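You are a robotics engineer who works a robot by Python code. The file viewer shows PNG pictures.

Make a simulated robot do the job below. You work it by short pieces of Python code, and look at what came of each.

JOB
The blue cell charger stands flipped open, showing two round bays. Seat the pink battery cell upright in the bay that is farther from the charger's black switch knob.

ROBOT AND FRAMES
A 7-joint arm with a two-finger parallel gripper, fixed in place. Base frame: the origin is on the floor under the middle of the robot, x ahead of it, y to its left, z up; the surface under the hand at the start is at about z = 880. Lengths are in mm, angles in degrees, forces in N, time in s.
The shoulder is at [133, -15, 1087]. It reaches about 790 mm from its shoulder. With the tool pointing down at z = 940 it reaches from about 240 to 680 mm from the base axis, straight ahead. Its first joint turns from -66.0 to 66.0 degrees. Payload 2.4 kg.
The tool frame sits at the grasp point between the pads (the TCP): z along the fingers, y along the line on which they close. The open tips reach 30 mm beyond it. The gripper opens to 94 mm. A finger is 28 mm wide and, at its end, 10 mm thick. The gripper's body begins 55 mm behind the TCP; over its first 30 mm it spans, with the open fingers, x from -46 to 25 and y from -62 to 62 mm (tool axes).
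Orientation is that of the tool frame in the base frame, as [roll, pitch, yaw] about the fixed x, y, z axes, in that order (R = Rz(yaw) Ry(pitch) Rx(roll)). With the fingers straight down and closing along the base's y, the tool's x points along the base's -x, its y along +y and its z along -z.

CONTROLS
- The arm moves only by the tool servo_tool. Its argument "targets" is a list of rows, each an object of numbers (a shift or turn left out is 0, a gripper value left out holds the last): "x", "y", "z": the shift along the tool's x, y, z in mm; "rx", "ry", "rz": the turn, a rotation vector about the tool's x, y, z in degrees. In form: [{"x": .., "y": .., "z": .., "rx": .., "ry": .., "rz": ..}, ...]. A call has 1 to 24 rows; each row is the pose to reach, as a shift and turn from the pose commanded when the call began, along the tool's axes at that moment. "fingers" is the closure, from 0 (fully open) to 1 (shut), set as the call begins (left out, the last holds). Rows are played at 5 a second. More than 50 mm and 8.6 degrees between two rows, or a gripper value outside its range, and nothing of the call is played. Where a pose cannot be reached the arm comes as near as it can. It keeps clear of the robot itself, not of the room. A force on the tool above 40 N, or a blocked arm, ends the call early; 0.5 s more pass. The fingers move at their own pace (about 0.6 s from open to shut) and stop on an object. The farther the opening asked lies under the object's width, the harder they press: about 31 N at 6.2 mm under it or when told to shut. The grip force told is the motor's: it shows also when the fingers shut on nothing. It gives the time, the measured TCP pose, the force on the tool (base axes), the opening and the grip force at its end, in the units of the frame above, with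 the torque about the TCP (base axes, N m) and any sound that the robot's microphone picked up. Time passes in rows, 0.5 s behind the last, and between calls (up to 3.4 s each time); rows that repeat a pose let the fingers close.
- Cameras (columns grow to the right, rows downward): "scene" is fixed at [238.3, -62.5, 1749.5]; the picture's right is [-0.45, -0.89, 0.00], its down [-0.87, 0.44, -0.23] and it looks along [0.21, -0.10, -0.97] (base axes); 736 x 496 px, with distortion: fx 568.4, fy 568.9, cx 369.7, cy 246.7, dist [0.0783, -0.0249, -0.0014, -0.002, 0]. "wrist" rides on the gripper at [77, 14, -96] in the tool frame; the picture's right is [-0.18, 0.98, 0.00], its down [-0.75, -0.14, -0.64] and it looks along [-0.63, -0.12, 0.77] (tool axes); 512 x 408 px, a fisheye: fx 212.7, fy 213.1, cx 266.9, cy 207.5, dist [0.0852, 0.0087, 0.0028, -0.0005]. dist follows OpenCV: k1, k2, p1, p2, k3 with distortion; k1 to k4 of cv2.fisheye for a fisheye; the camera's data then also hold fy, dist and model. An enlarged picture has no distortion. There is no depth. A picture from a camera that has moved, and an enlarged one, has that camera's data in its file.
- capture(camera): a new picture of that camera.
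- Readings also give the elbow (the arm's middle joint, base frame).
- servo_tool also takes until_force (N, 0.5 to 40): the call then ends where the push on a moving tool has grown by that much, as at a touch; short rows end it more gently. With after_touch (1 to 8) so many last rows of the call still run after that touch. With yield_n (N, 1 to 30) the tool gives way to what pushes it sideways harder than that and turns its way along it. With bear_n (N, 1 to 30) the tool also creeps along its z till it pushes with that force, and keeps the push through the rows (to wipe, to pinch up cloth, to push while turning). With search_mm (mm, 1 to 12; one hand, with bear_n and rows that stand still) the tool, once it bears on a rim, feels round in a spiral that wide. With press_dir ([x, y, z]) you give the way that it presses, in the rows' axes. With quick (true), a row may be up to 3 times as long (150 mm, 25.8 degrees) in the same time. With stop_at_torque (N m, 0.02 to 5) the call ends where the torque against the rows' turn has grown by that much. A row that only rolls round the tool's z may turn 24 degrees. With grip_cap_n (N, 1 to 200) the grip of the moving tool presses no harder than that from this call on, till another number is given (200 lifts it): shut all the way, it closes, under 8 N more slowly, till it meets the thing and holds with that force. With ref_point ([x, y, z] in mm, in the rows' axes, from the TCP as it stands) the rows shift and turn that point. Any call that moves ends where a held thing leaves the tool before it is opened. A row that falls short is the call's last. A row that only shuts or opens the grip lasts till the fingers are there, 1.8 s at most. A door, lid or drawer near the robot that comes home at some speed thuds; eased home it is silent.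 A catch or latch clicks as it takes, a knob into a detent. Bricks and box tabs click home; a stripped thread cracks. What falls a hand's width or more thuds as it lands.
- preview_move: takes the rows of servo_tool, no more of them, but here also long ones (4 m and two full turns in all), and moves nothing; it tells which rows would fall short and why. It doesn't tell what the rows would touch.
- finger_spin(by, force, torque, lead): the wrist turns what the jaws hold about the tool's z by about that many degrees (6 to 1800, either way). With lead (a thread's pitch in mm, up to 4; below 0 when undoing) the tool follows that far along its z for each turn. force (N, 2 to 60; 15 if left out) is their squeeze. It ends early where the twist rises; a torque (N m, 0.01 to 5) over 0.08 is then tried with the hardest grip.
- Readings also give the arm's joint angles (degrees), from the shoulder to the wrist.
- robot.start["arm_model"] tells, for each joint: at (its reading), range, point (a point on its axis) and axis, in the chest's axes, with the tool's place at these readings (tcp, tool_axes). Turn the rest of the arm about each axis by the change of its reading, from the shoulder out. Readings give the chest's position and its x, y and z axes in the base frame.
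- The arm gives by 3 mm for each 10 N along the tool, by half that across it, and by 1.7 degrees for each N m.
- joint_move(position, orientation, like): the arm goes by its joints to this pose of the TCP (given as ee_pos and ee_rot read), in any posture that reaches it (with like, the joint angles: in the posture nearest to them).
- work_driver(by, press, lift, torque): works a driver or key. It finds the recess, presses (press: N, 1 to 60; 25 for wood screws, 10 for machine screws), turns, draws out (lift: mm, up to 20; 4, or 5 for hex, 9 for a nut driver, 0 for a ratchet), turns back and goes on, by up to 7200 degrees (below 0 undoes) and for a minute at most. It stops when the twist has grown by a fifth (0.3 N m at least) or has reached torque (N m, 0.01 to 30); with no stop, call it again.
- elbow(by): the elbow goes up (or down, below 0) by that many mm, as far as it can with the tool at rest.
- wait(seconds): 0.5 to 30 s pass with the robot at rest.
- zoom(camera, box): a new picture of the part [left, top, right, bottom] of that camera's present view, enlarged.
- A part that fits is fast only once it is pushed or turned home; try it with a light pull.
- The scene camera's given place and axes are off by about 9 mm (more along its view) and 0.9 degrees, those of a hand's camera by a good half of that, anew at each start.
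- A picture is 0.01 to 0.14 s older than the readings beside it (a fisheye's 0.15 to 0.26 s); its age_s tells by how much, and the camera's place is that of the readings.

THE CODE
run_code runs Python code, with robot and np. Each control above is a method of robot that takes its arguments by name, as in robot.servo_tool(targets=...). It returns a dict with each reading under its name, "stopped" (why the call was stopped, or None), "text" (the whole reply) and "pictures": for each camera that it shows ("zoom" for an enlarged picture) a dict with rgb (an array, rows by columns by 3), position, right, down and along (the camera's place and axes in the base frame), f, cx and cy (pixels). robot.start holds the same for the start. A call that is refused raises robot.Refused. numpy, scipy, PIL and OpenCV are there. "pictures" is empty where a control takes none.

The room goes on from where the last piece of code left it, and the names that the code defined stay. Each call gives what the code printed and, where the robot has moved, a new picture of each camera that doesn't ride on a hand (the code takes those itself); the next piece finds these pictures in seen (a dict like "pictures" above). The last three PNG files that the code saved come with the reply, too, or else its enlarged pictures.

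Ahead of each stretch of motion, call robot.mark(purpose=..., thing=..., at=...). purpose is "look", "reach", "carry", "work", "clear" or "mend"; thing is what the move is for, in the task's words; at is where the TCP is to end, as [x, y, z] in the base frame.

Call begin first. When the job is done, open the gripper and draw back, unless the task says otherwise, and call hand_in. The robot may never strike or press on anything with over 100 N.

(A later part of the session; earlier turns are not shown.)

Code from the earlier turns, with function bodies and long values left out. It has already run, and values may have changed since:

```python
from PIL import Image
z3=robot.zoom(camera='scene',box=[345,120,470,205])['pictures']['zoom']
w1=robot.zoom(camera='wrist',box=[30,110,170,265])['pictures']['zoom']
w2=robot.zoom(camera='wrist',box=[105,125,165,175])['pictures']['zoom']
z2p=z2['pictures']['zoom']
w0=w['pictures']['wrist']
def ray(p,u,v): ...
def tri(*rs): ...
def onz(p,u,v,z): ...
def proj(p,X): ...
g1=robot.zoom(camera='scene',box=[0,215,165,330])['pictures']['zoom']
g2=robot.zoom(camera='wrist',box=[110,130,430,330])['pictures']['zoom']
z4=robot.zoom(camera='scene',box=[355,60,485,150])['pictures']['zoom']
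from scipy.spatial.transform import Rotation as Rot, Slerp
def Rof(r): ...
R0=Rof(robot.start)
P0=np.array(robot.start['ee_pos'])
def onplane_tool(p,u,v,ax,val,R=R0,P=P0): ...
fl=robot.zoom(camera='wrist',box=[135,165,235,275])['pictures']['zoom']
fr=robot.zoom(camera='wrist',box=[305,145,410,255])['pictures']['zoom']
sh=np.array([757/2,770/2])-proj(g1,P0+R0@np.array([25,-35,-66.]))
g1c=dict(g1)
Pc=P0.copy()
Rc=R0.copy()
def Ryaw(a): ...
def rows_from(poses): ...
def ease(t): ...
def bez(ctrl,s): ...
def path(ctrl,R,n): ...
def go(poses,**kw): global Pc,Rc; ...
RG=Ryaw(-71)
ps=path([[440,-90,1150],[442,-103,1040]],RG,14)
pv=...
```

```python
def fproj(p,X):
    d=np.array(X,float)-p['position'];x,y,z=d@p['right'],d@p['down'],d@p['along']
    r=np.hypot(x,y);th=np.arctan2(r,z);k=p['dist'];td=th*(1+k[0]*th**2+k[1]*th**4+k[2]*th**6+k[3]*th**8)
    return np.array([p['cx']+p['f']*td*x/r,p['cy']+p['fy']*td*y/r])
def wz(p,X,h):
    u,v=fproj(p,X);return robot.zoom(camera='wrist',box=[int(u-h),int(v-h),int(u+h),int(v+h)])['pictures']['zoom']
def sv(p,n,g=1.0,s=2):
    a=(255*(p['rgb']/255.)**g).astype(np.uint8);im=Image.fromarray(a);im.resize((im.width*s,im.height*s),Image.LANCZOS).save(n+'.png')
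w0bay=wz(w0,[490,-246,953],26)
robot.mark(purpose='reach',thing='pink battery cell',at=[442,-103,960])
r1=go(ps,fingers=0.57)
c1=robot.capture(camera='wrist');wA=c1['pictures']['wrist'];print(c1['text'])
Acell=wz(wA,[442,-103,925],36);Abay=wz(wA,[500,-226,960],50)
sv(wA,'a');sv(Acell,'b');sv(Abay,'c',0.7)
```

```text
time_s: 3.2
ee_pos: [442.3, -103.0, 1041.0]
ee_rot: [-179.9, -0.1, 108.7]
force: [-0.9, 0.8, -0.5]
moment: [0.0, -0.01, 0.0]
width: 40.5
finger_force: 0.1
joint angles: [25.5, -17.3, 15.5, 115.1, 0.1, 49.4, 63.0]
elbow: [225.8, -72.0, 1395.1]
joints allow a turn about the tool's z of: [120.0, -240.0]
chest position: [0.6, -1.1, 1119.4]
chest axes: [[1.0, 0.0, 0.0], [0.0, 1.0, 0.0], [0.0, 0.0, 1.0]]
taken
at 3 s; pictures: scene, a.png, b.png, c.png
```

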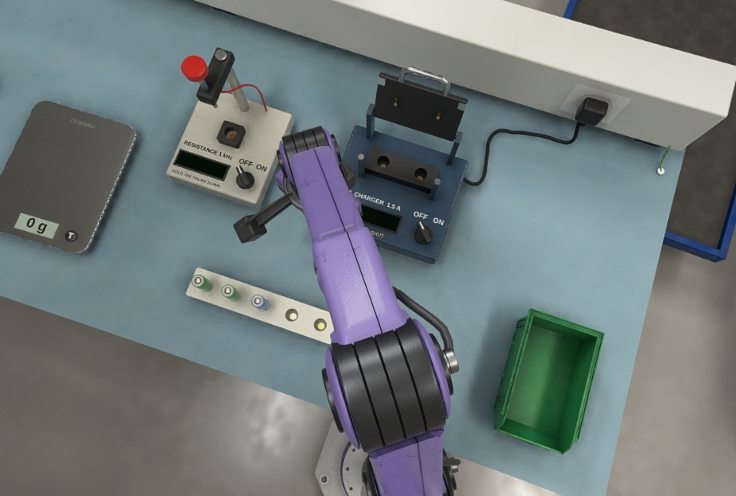

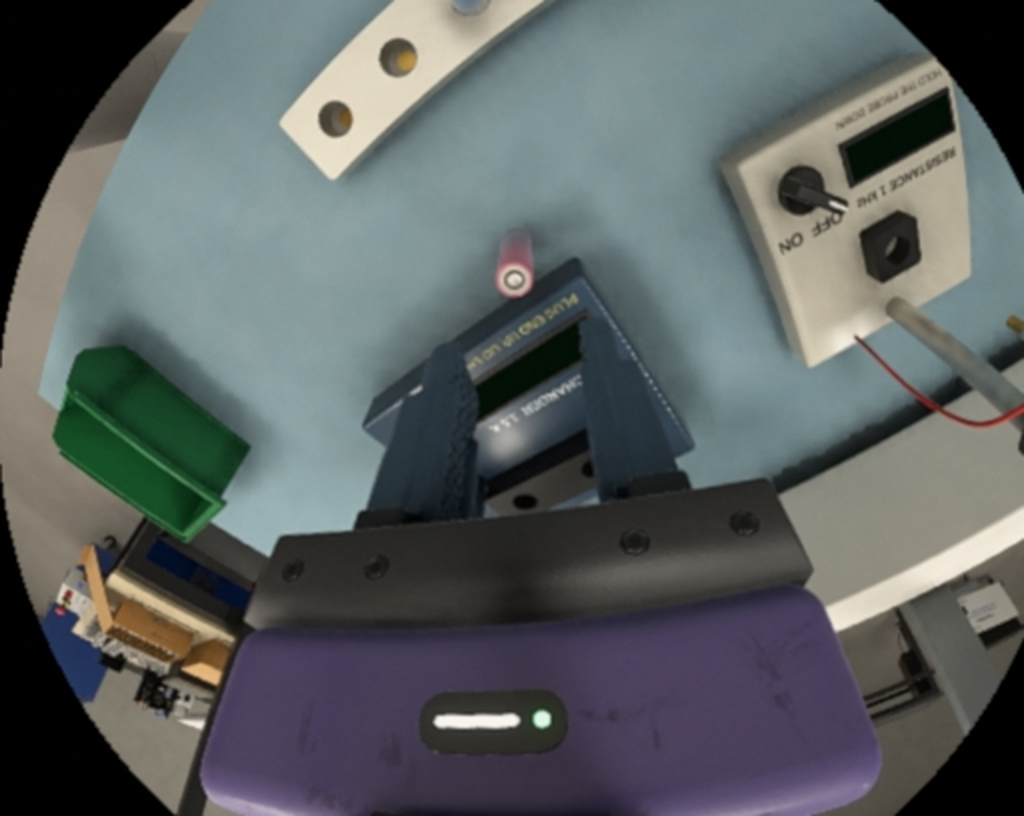

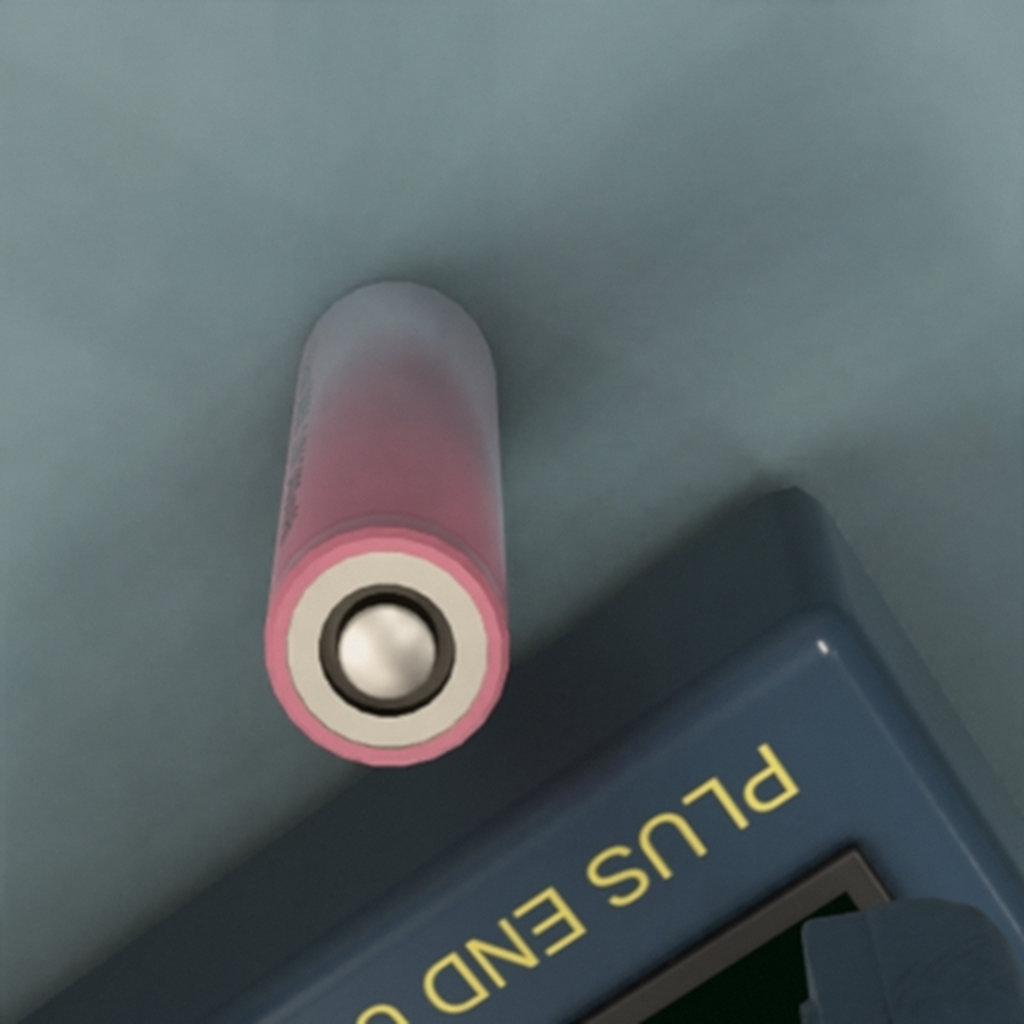

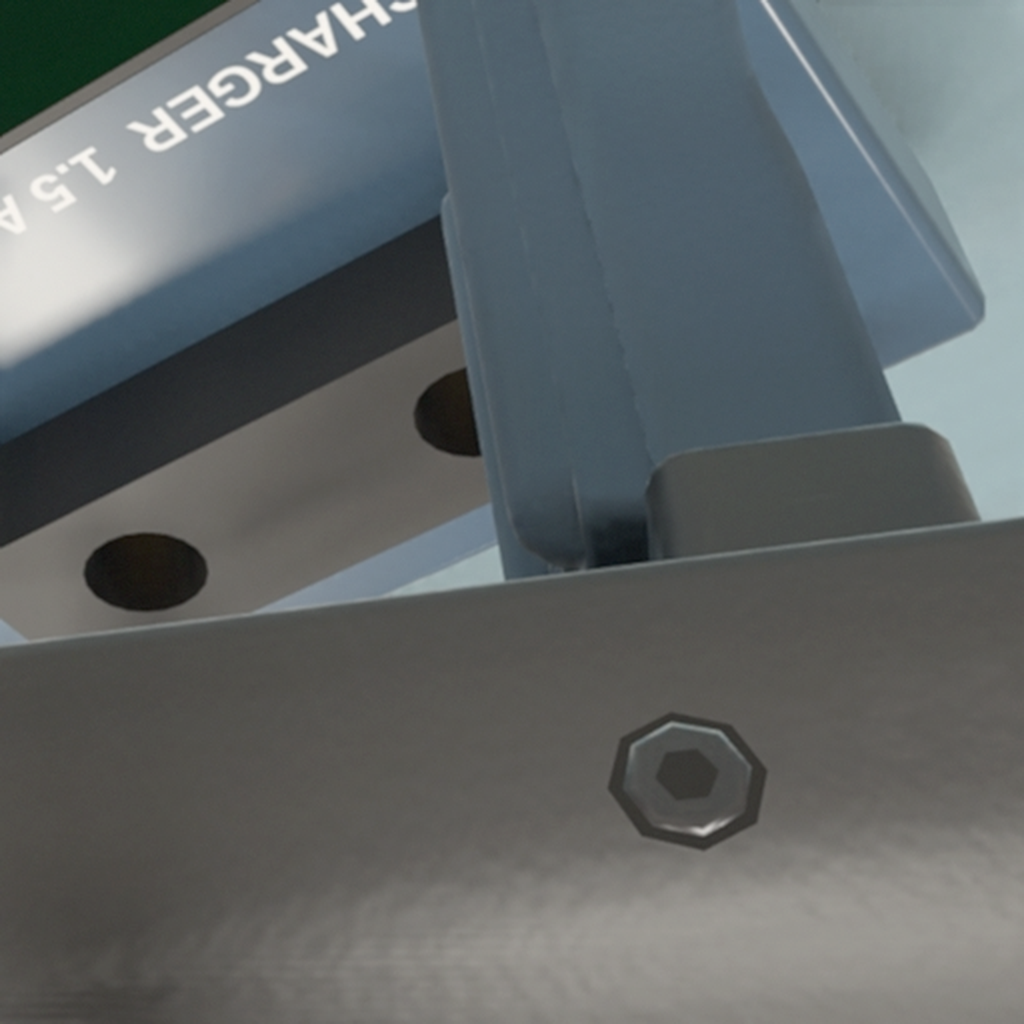

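```python
Af=robot.zoom(camera='wrist',box=[200,140,325,265])['pictures']['zoom']
Ar=robot.zoom(camera='wrist',box=[135,0,235,95])['pictures']['zoom']
Sr=robot.zoom(camera='scene',box=[180,195,350,350])['pictures']['zoom']
sv(Af,'a',0.6);sv(Ar,'b');sv(Sr,'c')
for p in (wA,Acell,Af): print({a:np.round(b,4).tolist() for a,b in p.items() if a not in('rgb','model')})
print(tri(ray(Acell,387/2,650/2),ray(w2,214,290)),tri(ray(Acell,387/2,650/2),ray(z2p,351,237)))
print(tri(ray(Abay,146/2,571/2),ray(w1,523/2,522/2)))
```

```text
{'position': [430.6, -26.2, 1138.5], 'right': [0.99, 0.1406, -0.0006], 'down': [0.1084, -0.76, 0.6408], 'along': [0.0896, -0.6345, -0.7677], 'f': 212.7, 'cx': 266.9, 'cy': 207.5, 'fy': 213.1, 'dist': [0.0852, 0.0087, 0.0028, -0.0005], 'age_s': 0.172}
{'position': [430.6, -26.2, 1138.5], 'right': [0.99, 0.1406, -0.0006], 'down': [0.1084, -0.76, 0.6408], 'along': [0.0896, -0.6345, -0.7677], 'f': 1352.4, 'cx': 255.4, 'cy': 764.9, 'age_s': 0.172}
{'position': [430.6, -26.2, 1138.5], 'right': [0.99, 0.1406, -0.0006], 'down': [0.1084, -0.76, 0.6408], 'along': [0.0896, -0.6345, -0.7677], 'f': 830.4, 'cx': 274.7, 'cy': 277.2, 'age_s': 0.172}
(array([434.5, -96.8, 959.5]), [2.7, 2.7]) (array([436.1, -96.6, 972.1]), [5.0, 5.0])
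(array([ 450.8, -204.9,  997.1]), [1.4, 1.4])
at 3 s; pictures: a.png, b.png, c.png
```

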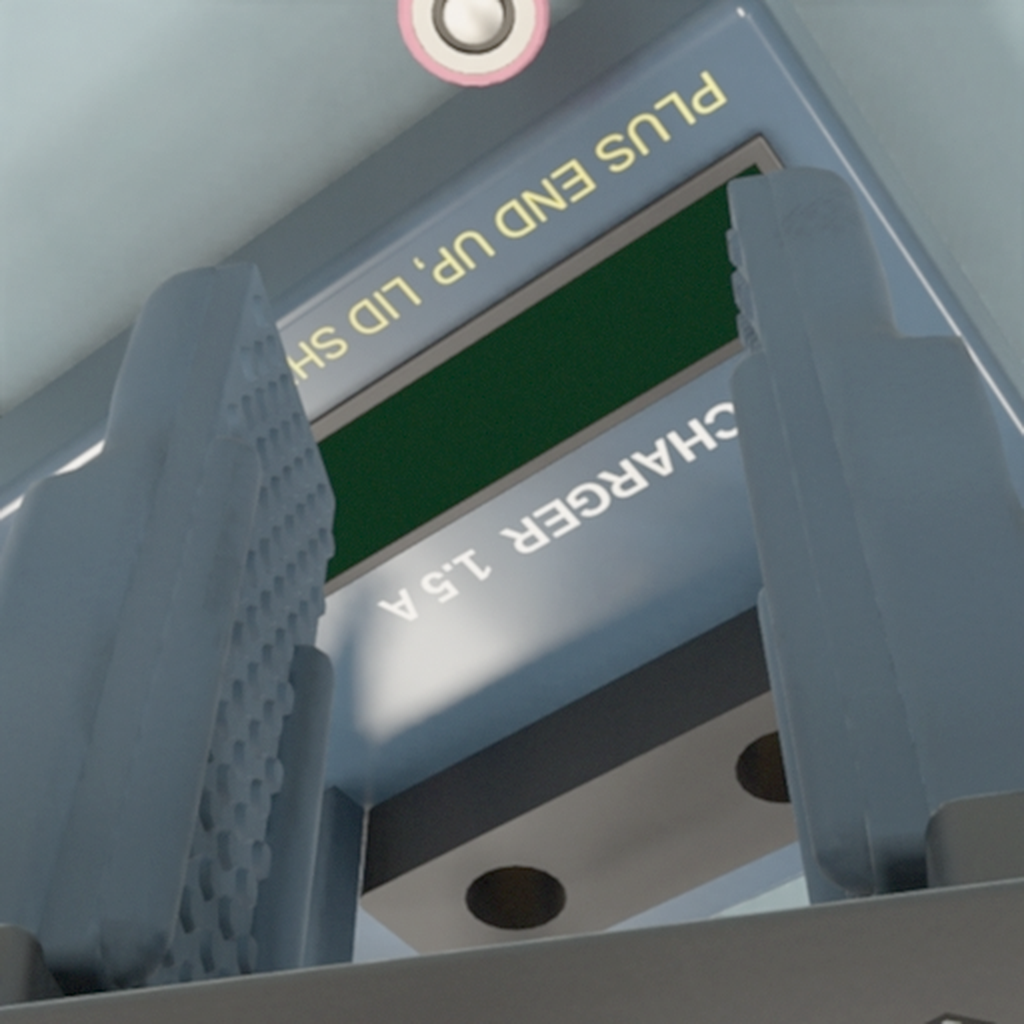

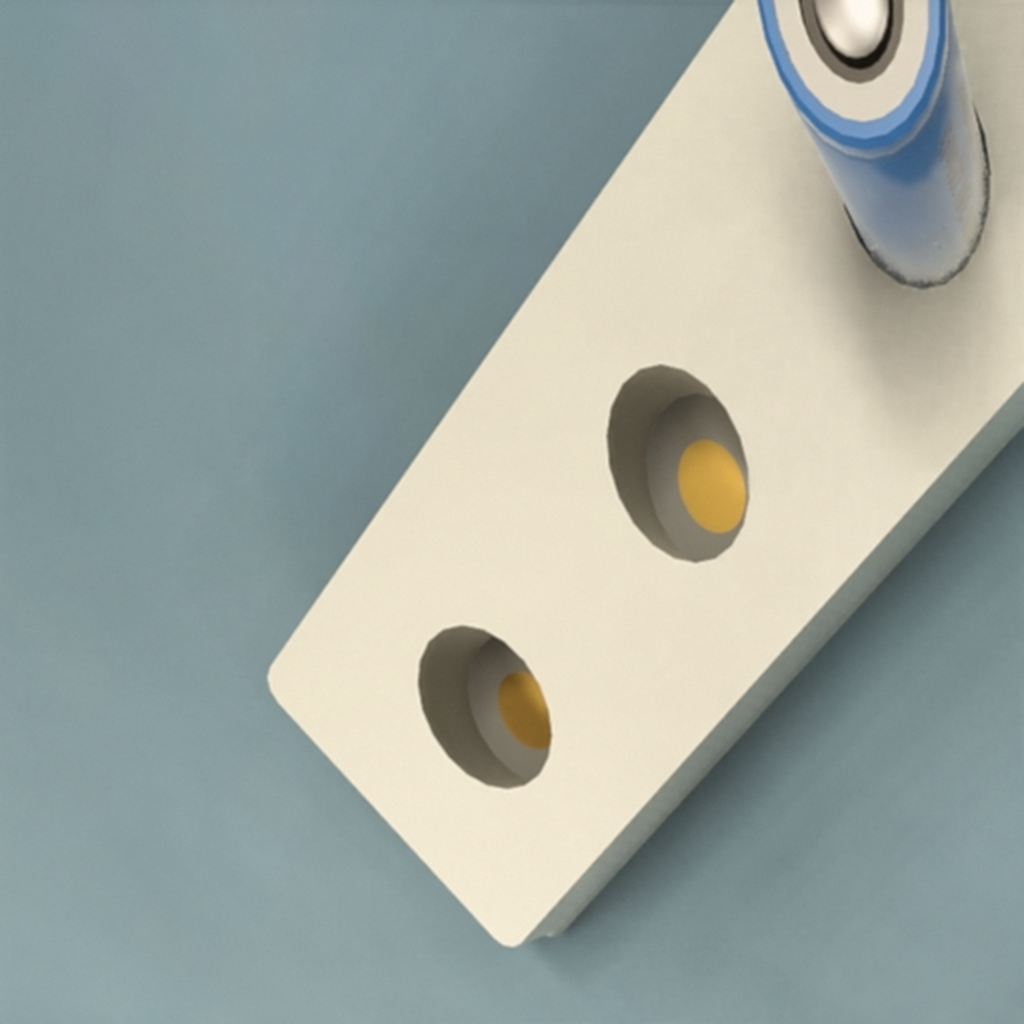

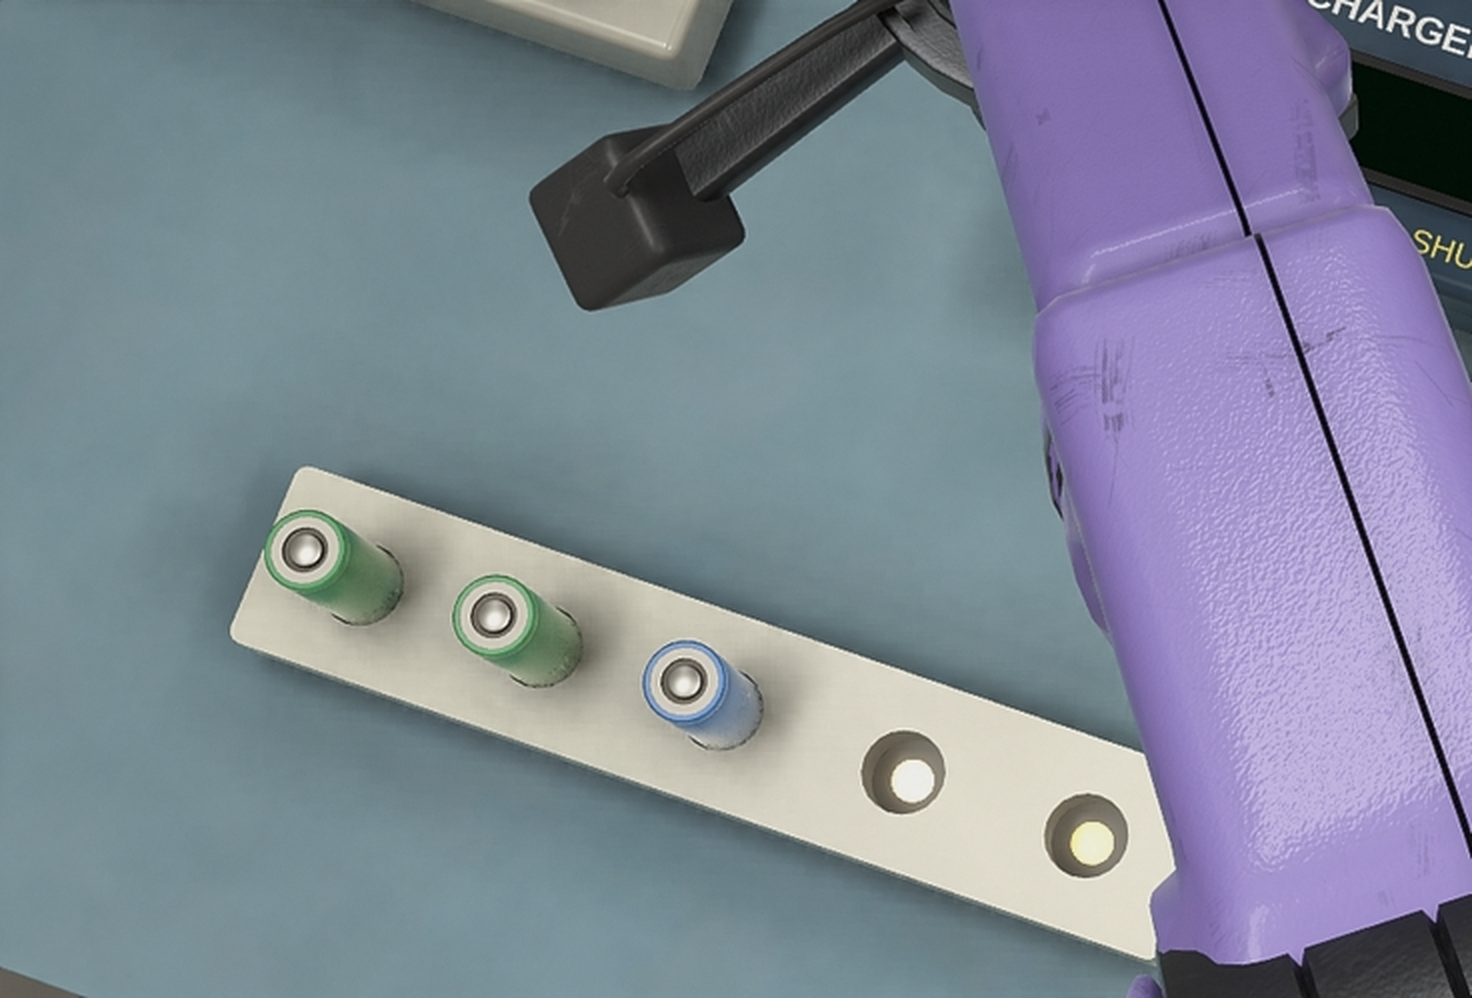

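```python
from scipy.optimize import least_squares
def camR(p): 
    M=np.c_[p['right'],p['down'],p['along']];U,_,V=np.linalg.svd(M);return U@V
Ct=R0.T@camR(w0);ct=R0.T@(w0['position']-P0)
# obs: (view, pic, u, v, sigma_px)
def H(view,p,u,v,s=1.5): return (view,p,u/2-.25,v/2-.25,s)
def F(view,p,u,v,s=1.5): return (view,p,u,v,s)
W={
'celltop':[F('S',z2p,351,237),H('0',w2,428,580),H('A',Acell,387,650)],
'bayR':[H('S',z3,893,630),H('0',w1,523,522,.8),H('A',Abay,146,571)],
'bayL':[H('S',z3,450,487),H('0',w1,669,580,.8),H('A',Abay,477,412,3)],
'h4':[H('S',Sr,903,772,1),H('A',Ar,678,466),H('0',w1,958,150,.8)],
'h5':[H('S',Sr,1086,835,1),H('A',Ar,486,708),H('0',w1,837,73,.8)],
'blue':[H('S',Sr,684,681,1),H('0',g2,246,181,.8)],
'g1':[H('S',Sr,493,615,1),H('0',g2,320,224,.8)],
'g2':[H('S',Sr,305,550,1),H('0',g2,386,264,.8)],
'disp':[F('S',z2p,359,11,3),H('0',w2,568,797,2),H('A',Acell,856,851,2)],
'postL':[H('S',z3,190,428),H('0',w1,669,636,.8)],
'postR':[H('S',z3,1087,718),H('0',w1,338,514,.8)],
'pinL':[H('S',z4,461,491),H('0',w1,497,786,.8)],
'pinR':[H('S',z4,934,640),H('0',w1,313,732,.8)],
'lidTL':[H('S',z4,277,178,3),H('0',w1,533,880,1.5)],
'lidTR':[H('S',z4,1258,482,3),H('0',w1,146,779,1.5)],
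}
samez=[('bayR','bayL'),('h4','h5'),('blue','g1'),('g1','g2'),('postL','postR'),('pinL','pinR'),('lidTL','lidTR')]
G=[] # gripper obs: (feature, sign, halfwidth or None, obs)
for sg,hw,o in ((-1,47.15,H('0',fl,648,137,3)),(1,47.15,H('0',fr,203,146,3)),(-1,20.25,H('A',Af,254,264,3)),(1,20.25,H('A',Af,728,182,3))): G.append(('tip',sg,hw,o))
for sg,hw,o in ((-1,47.15,H('0',fl,366,371,3)),(1,47.15,H('0',fr,517,296,3)),(-1,20.25,H('A',Af,40,480,4)),(1,20.25,H('A',Af,960,337,3))): G.append(('step',sg,hw,o))
for sg,hw,o in ((-1,47.15,H('0',fl,762,375,4)),(1,47.15,H('0',fr,198,425,5)),(-1,20.25,H('A',Af,335,505,5))): G.append(('tipb',sg,hw,o))
G+= [('s1',-1,0,H('0',g2,161,649,1)),('s1',1,0,H('0',g2,783,578,1)),('s2',-1,0,H('0',g2,289,635,1)),('s2',1,0,H('0',g2,629,595,1)),('s2',1,0,H('A',Abay,687,778,4))]
GS=[('s1',-1,0,H('S',g1,757,770,4)),('s2',-1,0,H('S',g1,589,847,4))]
gf={'tip':[12,0,28],'tipb':[-12,0,28],'step':[12,12,0],'s1':[25,35,-66],'s2':[25,19,-66]}
views=['0','A']
def unpack(x):
    d={'sp':x[0:3],'sr':x[3:6],'wp':x[6:9],'wr':x[9:12]};i=12
    for v in views: d['v'+v]=x[i:i+6];i+=6
    for k in W: d[k]=x[i:i+3];i+=3
    for k in gf: d[k]=x[i:i+3];i+=3
    return d
rv=lambda a:Rot.from_rotvec(a,degrees=True).as_matrix()
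def cam(d,view,p):
    C=camR(p)
    if view=='S': return p['position']+C@d['sp'],C@rv(d['sr'])
    e=d.get('v'+view,np.zeros(6))
    return p['position']+C@d['wp']+e[:3],rv(e[3:])@C@rv(d['wr'])
def fix(p,view='x'):
    o,C=cam(D,view,p);q=dict(p);q.update(position=o,right=C[:,0],down=C[:,1],along=C[:,2]);return q
def pr(o,C,p,X):
    q=C.T@(X-o);return np.array([p['cx']+p['f']*q[0]/q[2],p['cy']+p['f']*q[1]/q[2]])
def res(x,show=False):
    d=unpack(x);r=[d['sp']/[6,6,10],d['sr']/.6,d['wp']/3.5,d['wr']/.35]
    for v in views: r.append(d['v'+v]/[.4,.4,.4,.08,.08,.08])
    for k,os in W.items():
        for view,p,u,v,s in os:
            e=(pr(*cam(d,view,p),p,d[k])-[u,v]);r.append(e/s)
            if show and np.abs(e/s).max()>1.2: print(k,view,e)
    for a,b in samez: r.append([(d[a][2]-d[b][2])/.2])
    for k,sg,hw,(view,p,u,v,s) in G:
        X=np.array([d[k][0],sg*(d[k][1]+hw),d[k][2]]);e=pr(ct+Ct@d['wp'],Ct@rv(d['wr']),p,X)-[u,v];r.append(e/s)
        if show and np.abs(e/s).max()>1.2: print(k,sg,view,e)
    for k,sg,hw,(view,p,u,v,s) in GS:
        X=np.array([d[k][0],sg*(d[k][1]+hw),d[k][2]]);e=pr(*cam(d,'S',p),p,P0+R0@X)-[u,v];r.append(e/s)
        if show: print(k,'S',e)
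    r.append([(d['tip'][0]+d['tipb'][0])/.7,(d['tip'][2]-d['tipb'][2])/1.5,(d['tip'][1]-d['tipb'][1])/.3,(d['tip'][2]-28.5)/2])
    return np.concatenate(r)
def solve():
    global D
    x0=np.concatenate([np.zeros(12+6*len(views))]+[tri(*[ray(p,u,v) for _,p,u,v,_ in os])[0] for os in W.values()]+[np.array(v,float) for v in gf.values()])
    s=least_squares(res,x0,loss='soft_l1');D=unpack(s.x);res(s.x,True)
    sd=unpack(np.sqrt(np.diag(np.linalg.inv(s.jac.T@s.jac))))
    print('cost',s.cost)
    for k in D: print(k,np.round(D[k],2).tolist(),np.round(sd[k],2).tolist())
solve()
```

```text
s1 S [0.8 0.7]
s2 S [0.6 0.9]
cost 14.960006662790398
sp [3.0, 10.36, -4.6] [3.92, 3.81, 3.59]
sr [-0.07, 0.13, -0.6] [0.26, 0.26, 0.26]
wp [-0.38, -3.19, -5.18] [0.69, 1.46, 2.38]
wr [0.09, 0.96, 0.35] [0.25, 0.24, 0.15]
v0 [-0.11, -0.0, -0.16, 0.06, 0.02, -0.3] [0.41, 0.39, 0.44, 0.09, 0.08, 0.2]
vA [0.04, -0.03, 0.11, -0.02, -0.0, 0.12] [0.4, 0.4, 0.41, 0.08, 0.08, 0.18]
celltop [435.08, -99.4, 942.95] [0.68, 1.5, 3.35]
bayR [463.8, -267.98, 941.35] [1.22, 2.57, 3.66]
bayL [506.49, -226.02, 941.37] [1.24, 2.42, 3.66]
h4 [363.78, -2.63, 902.03] [0.78, 0.95, 3.16]
h5 [331.77, -34.07, 902.03] [0.78, 0.99, 3.16]
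blue [395.6, 28.84, 949.52] [0.93, 0.96, 3.36]
g1 [427.55, 60.68, 949.51] [1.07, 0.98, 3.36]
g2 [459.4, 92.21, 949.5] [1.26, 1.06, 3.36]
disp [478.64, -120.17, 920.8] [0.95, 1.81, 3.79]
postL [510.09, -190.93, 991.15] [1.23, 2.26, 3.52]
postR [428.93, -271.02, 991.17] [1.25, 2.55, 3.52]
pinL [536.42, -256.23, 1044.91] [1.59, 2.79, 3.48]
pinR [493.8, -298.29, 1044.92] [1.54, 2.95, 3.48]
lidTL [570.6, -248.05, 1070.51] [1.9, 2.95, 3.51]
lidTR [485.31, -332.77, 1070.5] [1.77, 3.3, 3.51]
tip [13.46, 0.44, 28.76] [0.62, 0.51, 1.92]
tipb [-13.57, 0.4, 28.72] [0.65, 0.57, 2.22]
step [13.37, 14.4, 0.73] [1.27, 0.7, 2.62]
s1 [23.75, 39.66, -63.53] [1.57, 0.82, 2.53]
s2 [23.57, 21.81, -63.42] [1.72, 0.52, 2.57]
at 3 s; pictures: none, as the robot has not moved
```

```python
robot.mark(purpose='reach',thing='pink battery cell',at=[435,-99.4,950])
r2=go(path([[435.1,-99.4,1020],[435.1,-99.4,986]],RG,5))
wB=robot.capture(camera='wrist')['pictures']['wrist']
Bcell=wz(wB,[435,-99.4,925],40);Bf=robot.zoom(camera='wrist',box=[200,140,325,265])['pictures']['zoom']
Br=wz(wB,[345,-25,905],50)
sv(Bcell,'a');sv(Bf,'b',.6);sv(Br,'c')
```

```text
time_s: 4.7
ee_pos: [436.8, -99.8, 987.2]
ee_rot: [180.0, 0.0, 108.8]
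force: [0.0, 0.6, -0.5]
moment: [-0.02, 0.04, 0.03]
width: 40.5
finger_force: 0.0
joint angles: [25.2, -17.3, 21.5, 120.6, 0.1, 37.9, 63.3]
elbow: [253.1, -75.7, 1379.7]
joints allow a turn about the tool's z of: [120.0, -240.0]
chest position: [0.6, -1.1, 1119.4]
chest axes: [[1.0, 0.0, 0.0], [0.0, 1.0, 0.0], [0.0, 0.0, 1.0]]
at 5 s; pictures: scene, a.png, b.png, c.png
```

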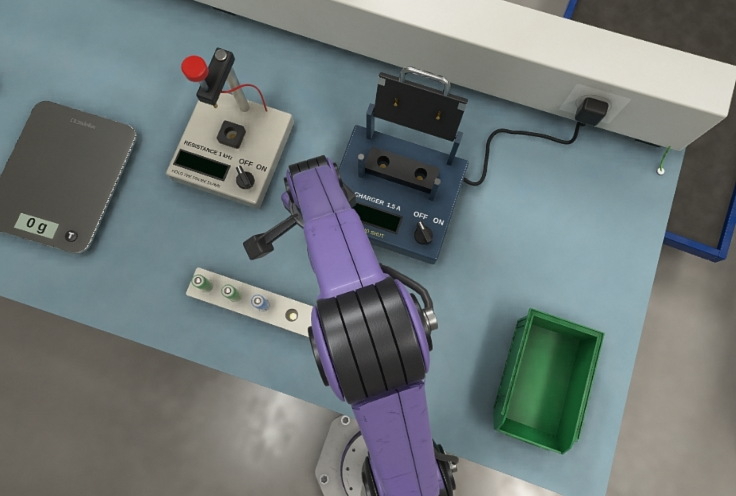

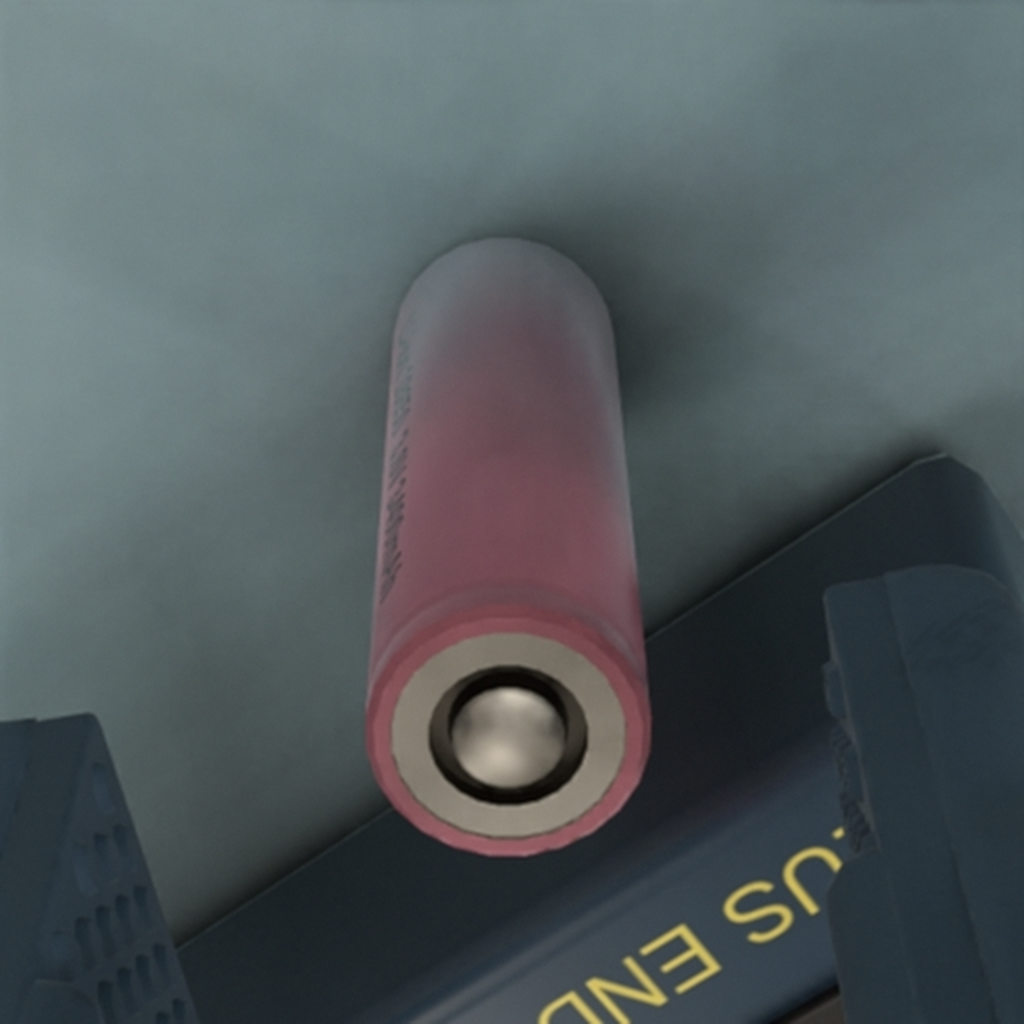

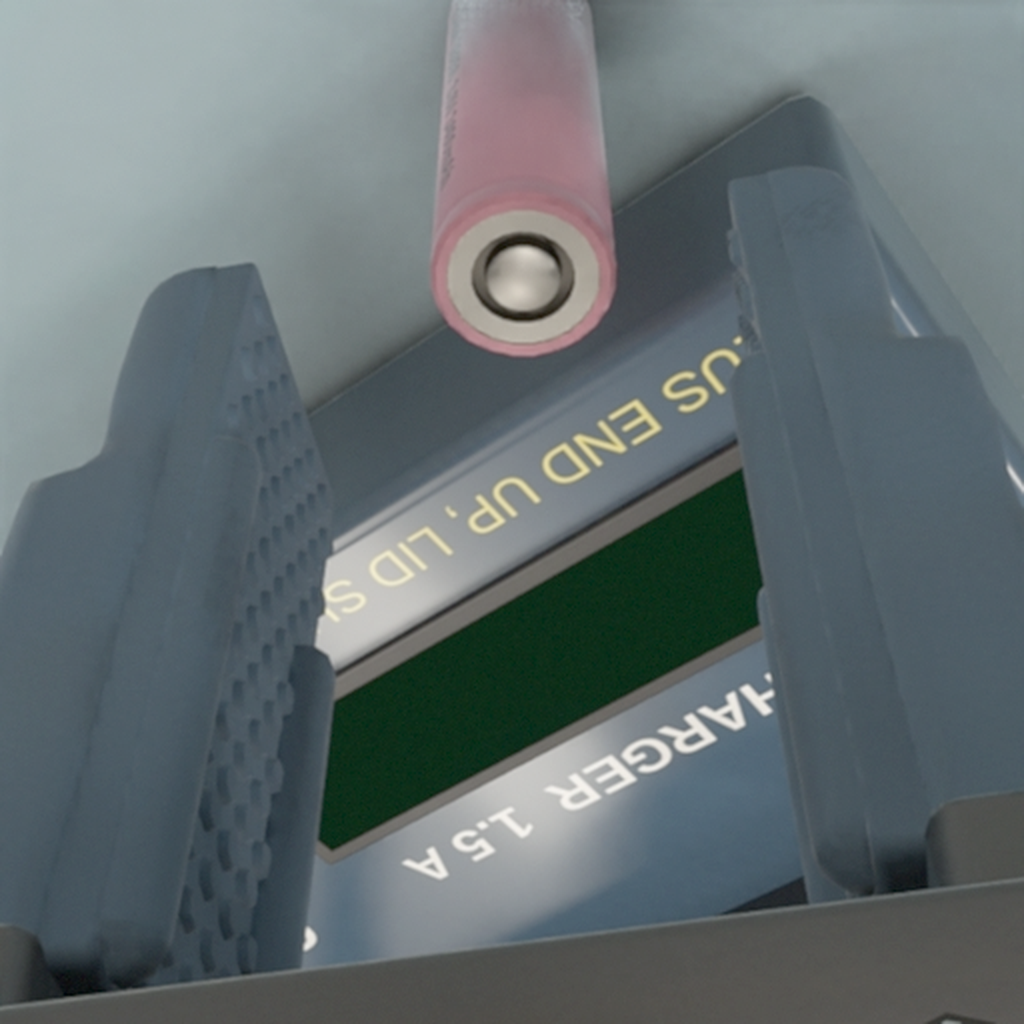

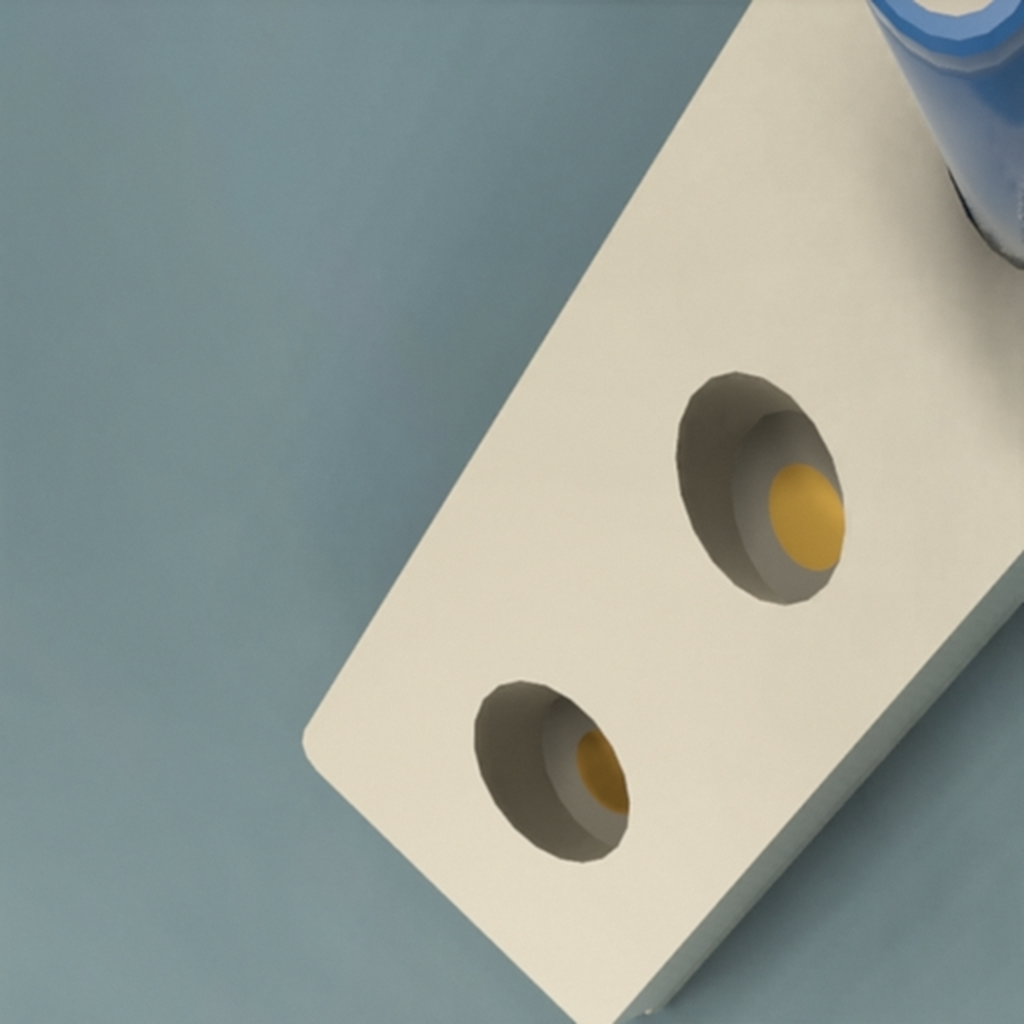

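```python
for r,p in ((robot.start,w0),(r1,wA),(r2,wB)):
    R=Rof(r);print(R.T@(p['position']-r['ee_pos']),np.round(Rot.from_matrix(R.T@camR(p)@Ct.T).as_rotvec(degrees=True),2).tolist())
views.append('B')
W['celltop'].append(H('B',Bcell,508,736))
W['h4'].append(H('B',Br,760,491));W['h5'].append(H('B',Br,553,773))
solve()
o,C=cam(D,'B',wB);Ctt=Ct@rv(D['wr']);ctt=ct+Ct@D['wp']
print('cell in tool',ctt+Ctt@C.T@(D['celltop']-o))
q=fix(Bcell,'B');print('dia',np.linalg.norm(onz(q,366/2,735/2,D['celltop'][2])-onz(q,651/2,725/2,D['celltop'][2])))
for z in (876,878,880,882): print(z,np.linalg.norm(onz(q,502/2,237/2,z)[:2]-D['celltop'][:2]))
q=fix(Bf,'B');print(onz(q,310/2,412/2,879),onz(q,790/2,100/2,879))
```

```text
[ 76.1  15.  -97.8] [0.0, 0.0, 0.0]
[ 76.7  13.4 -97.4] [-0.11, 0.01, 0.01]
[ 77.   14.5 -96.5] [-0.1, 0.07, -0.13]
s1 S [0.8 0.9]
s2 S [0.8 0.8]
cost 17.842358246934513
sp [3.56, 9.76, -5.38] [3.93, 3.6, 3.45]
sr [-0.02, 0.07, -0.86] [0.24, 0.26, 0.24]
wp [-0.54, -3.09, -5.22] [0.65, 1.44, 2.31]
wr [0.14, 1.02, 0.35] [0.23, 0.23, 0.14]
v0 [-0.11, -0.02, -0.13, 0.03, 0.02, -0.08] [0.41, 0.39, 0.42, 0.08, 0.08, 0.11]
vA [0.6, -0.03, 0.0, -0.02, -0.05, 0.43] [0.67, 0.34, 0.35, 0.07, 0.1, 0.17]
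vB [-0.46, 0.02, 0.07, 0.0, 0.03, -0.04] [0.6, 0.34, 0.37, 0.08, 0.09, 0.09]
celltop [436.39, -99.53, 942.08] [0.74, 1.38, 3.02]
bayR [466.02, -268.4, 940.51] [1.19, 2.29, 3.29]
bayL [508.58, -226.13, 940.52] [1.21, 2.16, 3.29]
h4 [364.32, -2.88, 901.49] [0.8, 0.87, 2.91]
h5 [332.53, -34.6, 901.48] [0.79, 0.91, 2.91]
blue [396.15, 28.8, 948.9] [0.97, 0.91, 3.2]
g1 [428.01, 60.85, 948.89] [1.11, 0.92, 3.2]
g2 [459.77, 92.59, 948.88] [1.27, 0.99, 3.2]
disp [480.17, -120.15, 919.89] [0.97, 1.65, 3.43]
postL [512.0, -190.92, 990.39] [1.21, 2.04, 3.19]
postR [431.02, -271.58, 990.42] [1.19, 2.31, 3.18]
pinL [538.72, -256.27, 1044.21] [1.51, 2.52, 3.15]
pinR [496.19, -298.63, 1044.21] [1.45, 2.67, 3.15]
lidTL [572.95, -247.92, 1069.84] [1.82, 2.68, 3.19]
lidTR [487.85, -333.25, 1069.83] [1.67, 3.0, 3.19]
tip [13.48, 0.45, 28.78] [0.61, 0.49, 1.92]
tipb [-13.58, 0.42, 28.77] [0.65, 0.55, 2.22]
step [13.43, 14.36, 0.65] [1.24, 0.7, 2.6]
s1 [23.99, 39.48, -63.73] [1.56, 0.76, 2.52]
s2 [23.91, 21.67, -63.68] [1.7, 0.48, 2.57]
cell in tool [-0.9  0.3 43.8]
dia 18.27080651984581
876 8.185743132836457
878 8.907079433377593
880 9.628424860304015
882 10.349777505378869
[ 413.6 -163.3  879. ] [ 473.3 -104.4  879. ]
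at 5 s; pictures: none, as the robot has not moved
```

```python
q=fix(g1,'S');print('box',onplane_tool(q,65,101.5,0,-46),onplane_tool(q,164,142,0,-46))
PG=Pc+RG@np.array([-0.8,0.3,34.8])
robot.mark(purpose='reach',thing='pink battery cell',at=[float(v) for v in np.round(PG,1)])
r3=go(path([PG],RG,4))
Cf=robot.zoom(camera='wrist',box=[200,120,325,245])['pictures']['zoom'];sv(Cf,'a',.7)
```

```text
box [-46.  -14.4 -92.8] [-46.  -14.5 -58.1]
time_s: 5.8
ee_pos: [436.5, -100.0, 952.9]
ee_rot: [-179.9, 0.0, 108.8]
force: [0.0, -0.5, 0.4]
moment: [0.02, 0.0, -0.03]
width: 40.5
finger_force: 0.0
joint angles: [25.1, -17.1, 27.2, 121.9, 0.1, 31.0, 63.1]
elbow: [274.7, -79.4, 1366.2]
joints allow a turn about the tool's z of: [120.0, -240.0]
chest position: [0.6, -1.1, 1119.4]
chest axes: [[1.0, 0.0, 0.0], [0.0, 1.0, 0.0], [0.0, 0.0, 1.0]]
at 6 s; pictures: scene, a.png
```

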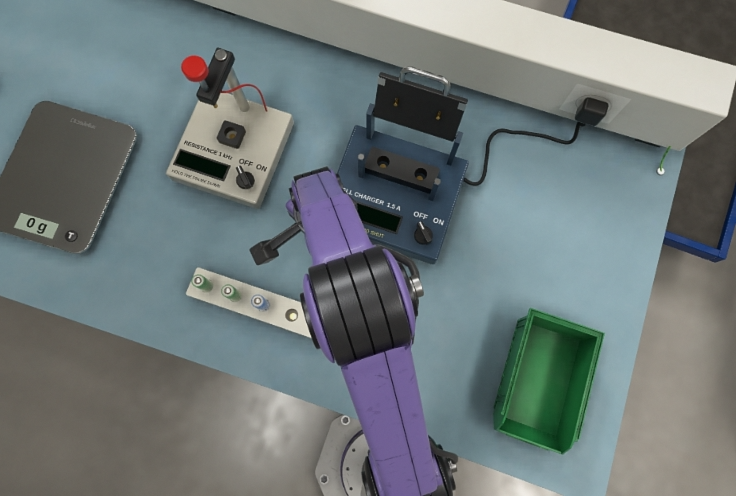

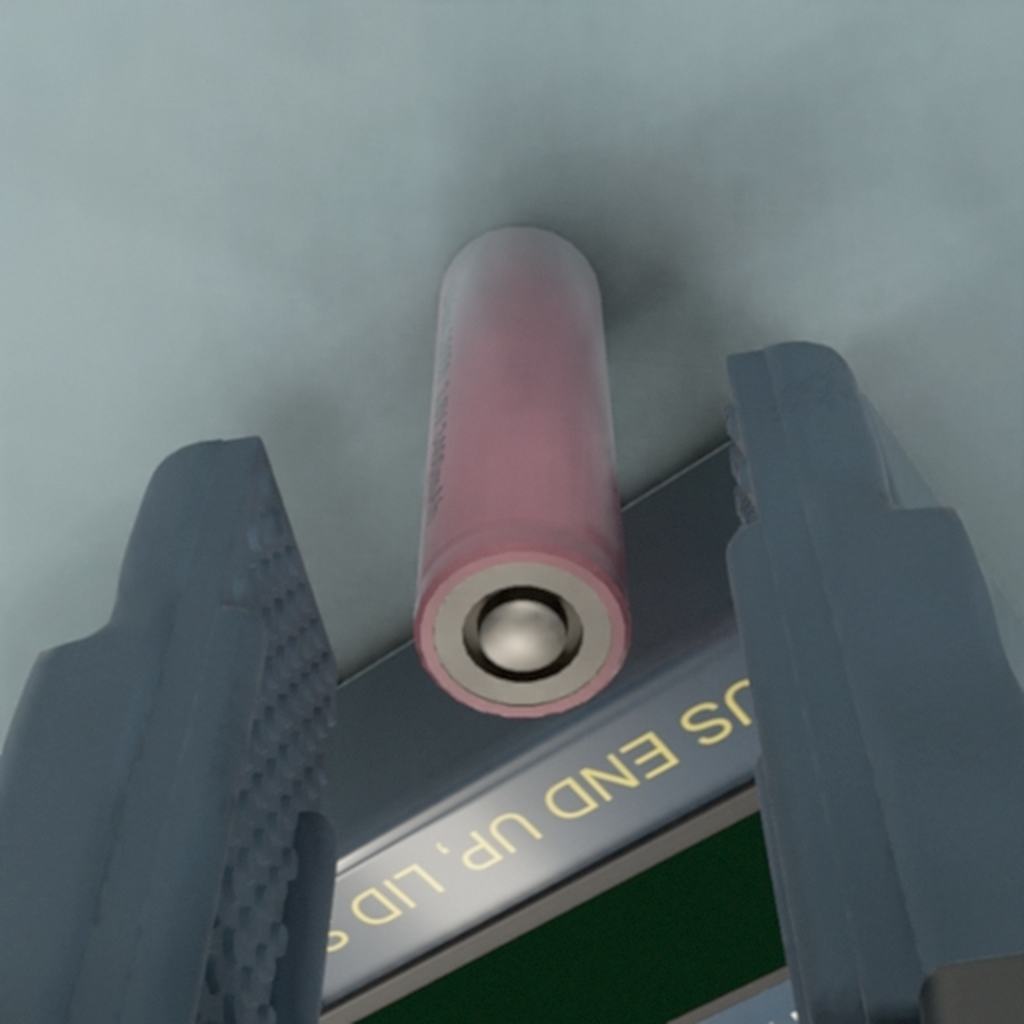

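```python
def tl(p):
    q=dict(p);q.update(position=ctt,right=Ctt[:,0],down=Ctt[:,1],along=Ctt[:,2]);return q
print(onz(tl(Cf),523/2,633/2,9.3))
r4=go([(Pc,Rc)],fingers=1.0)
Df=robot.zoom(camera='wrist',box=[200,120,325,245])['pictures']['zoom'];sv(Df,'a',.7)
Dc=robot.zoom(camera='wrist',box=[222,135,304,217])['pictures']['zoom'];sv(Dc,'b',.7)
```

```text
[1.9 0.8 9.3]
time_s: 6.8
ee_pos: [436.6, -99.9, 953.0]
ee_rot: [-179.9, 0.0, 108.8]
force: [0.1, 1.0, 0.3]
mean force: [-0.12, -0.19, 0.07]
moment: [0.01, -0.01, -0.02]
width: 16.9
finger_force: 30.3
joint angles: [25.1, -17.1, 27.2, 121.9, 0.1, 31.0, 63.1]
elbow: [274.7, -79.4, 1366.2]
joints allow a turn about the tool's z of: [120.0, -240.0]
chest position: [0.6, -1.1, 1119.4]
chest axes: [[1.0, 0.0, 0.0], [0.0, 1.0, 0.0], [0.0, 0.0, 1.0]]
at 7 s; pictures: scene, a.png, b.png
```

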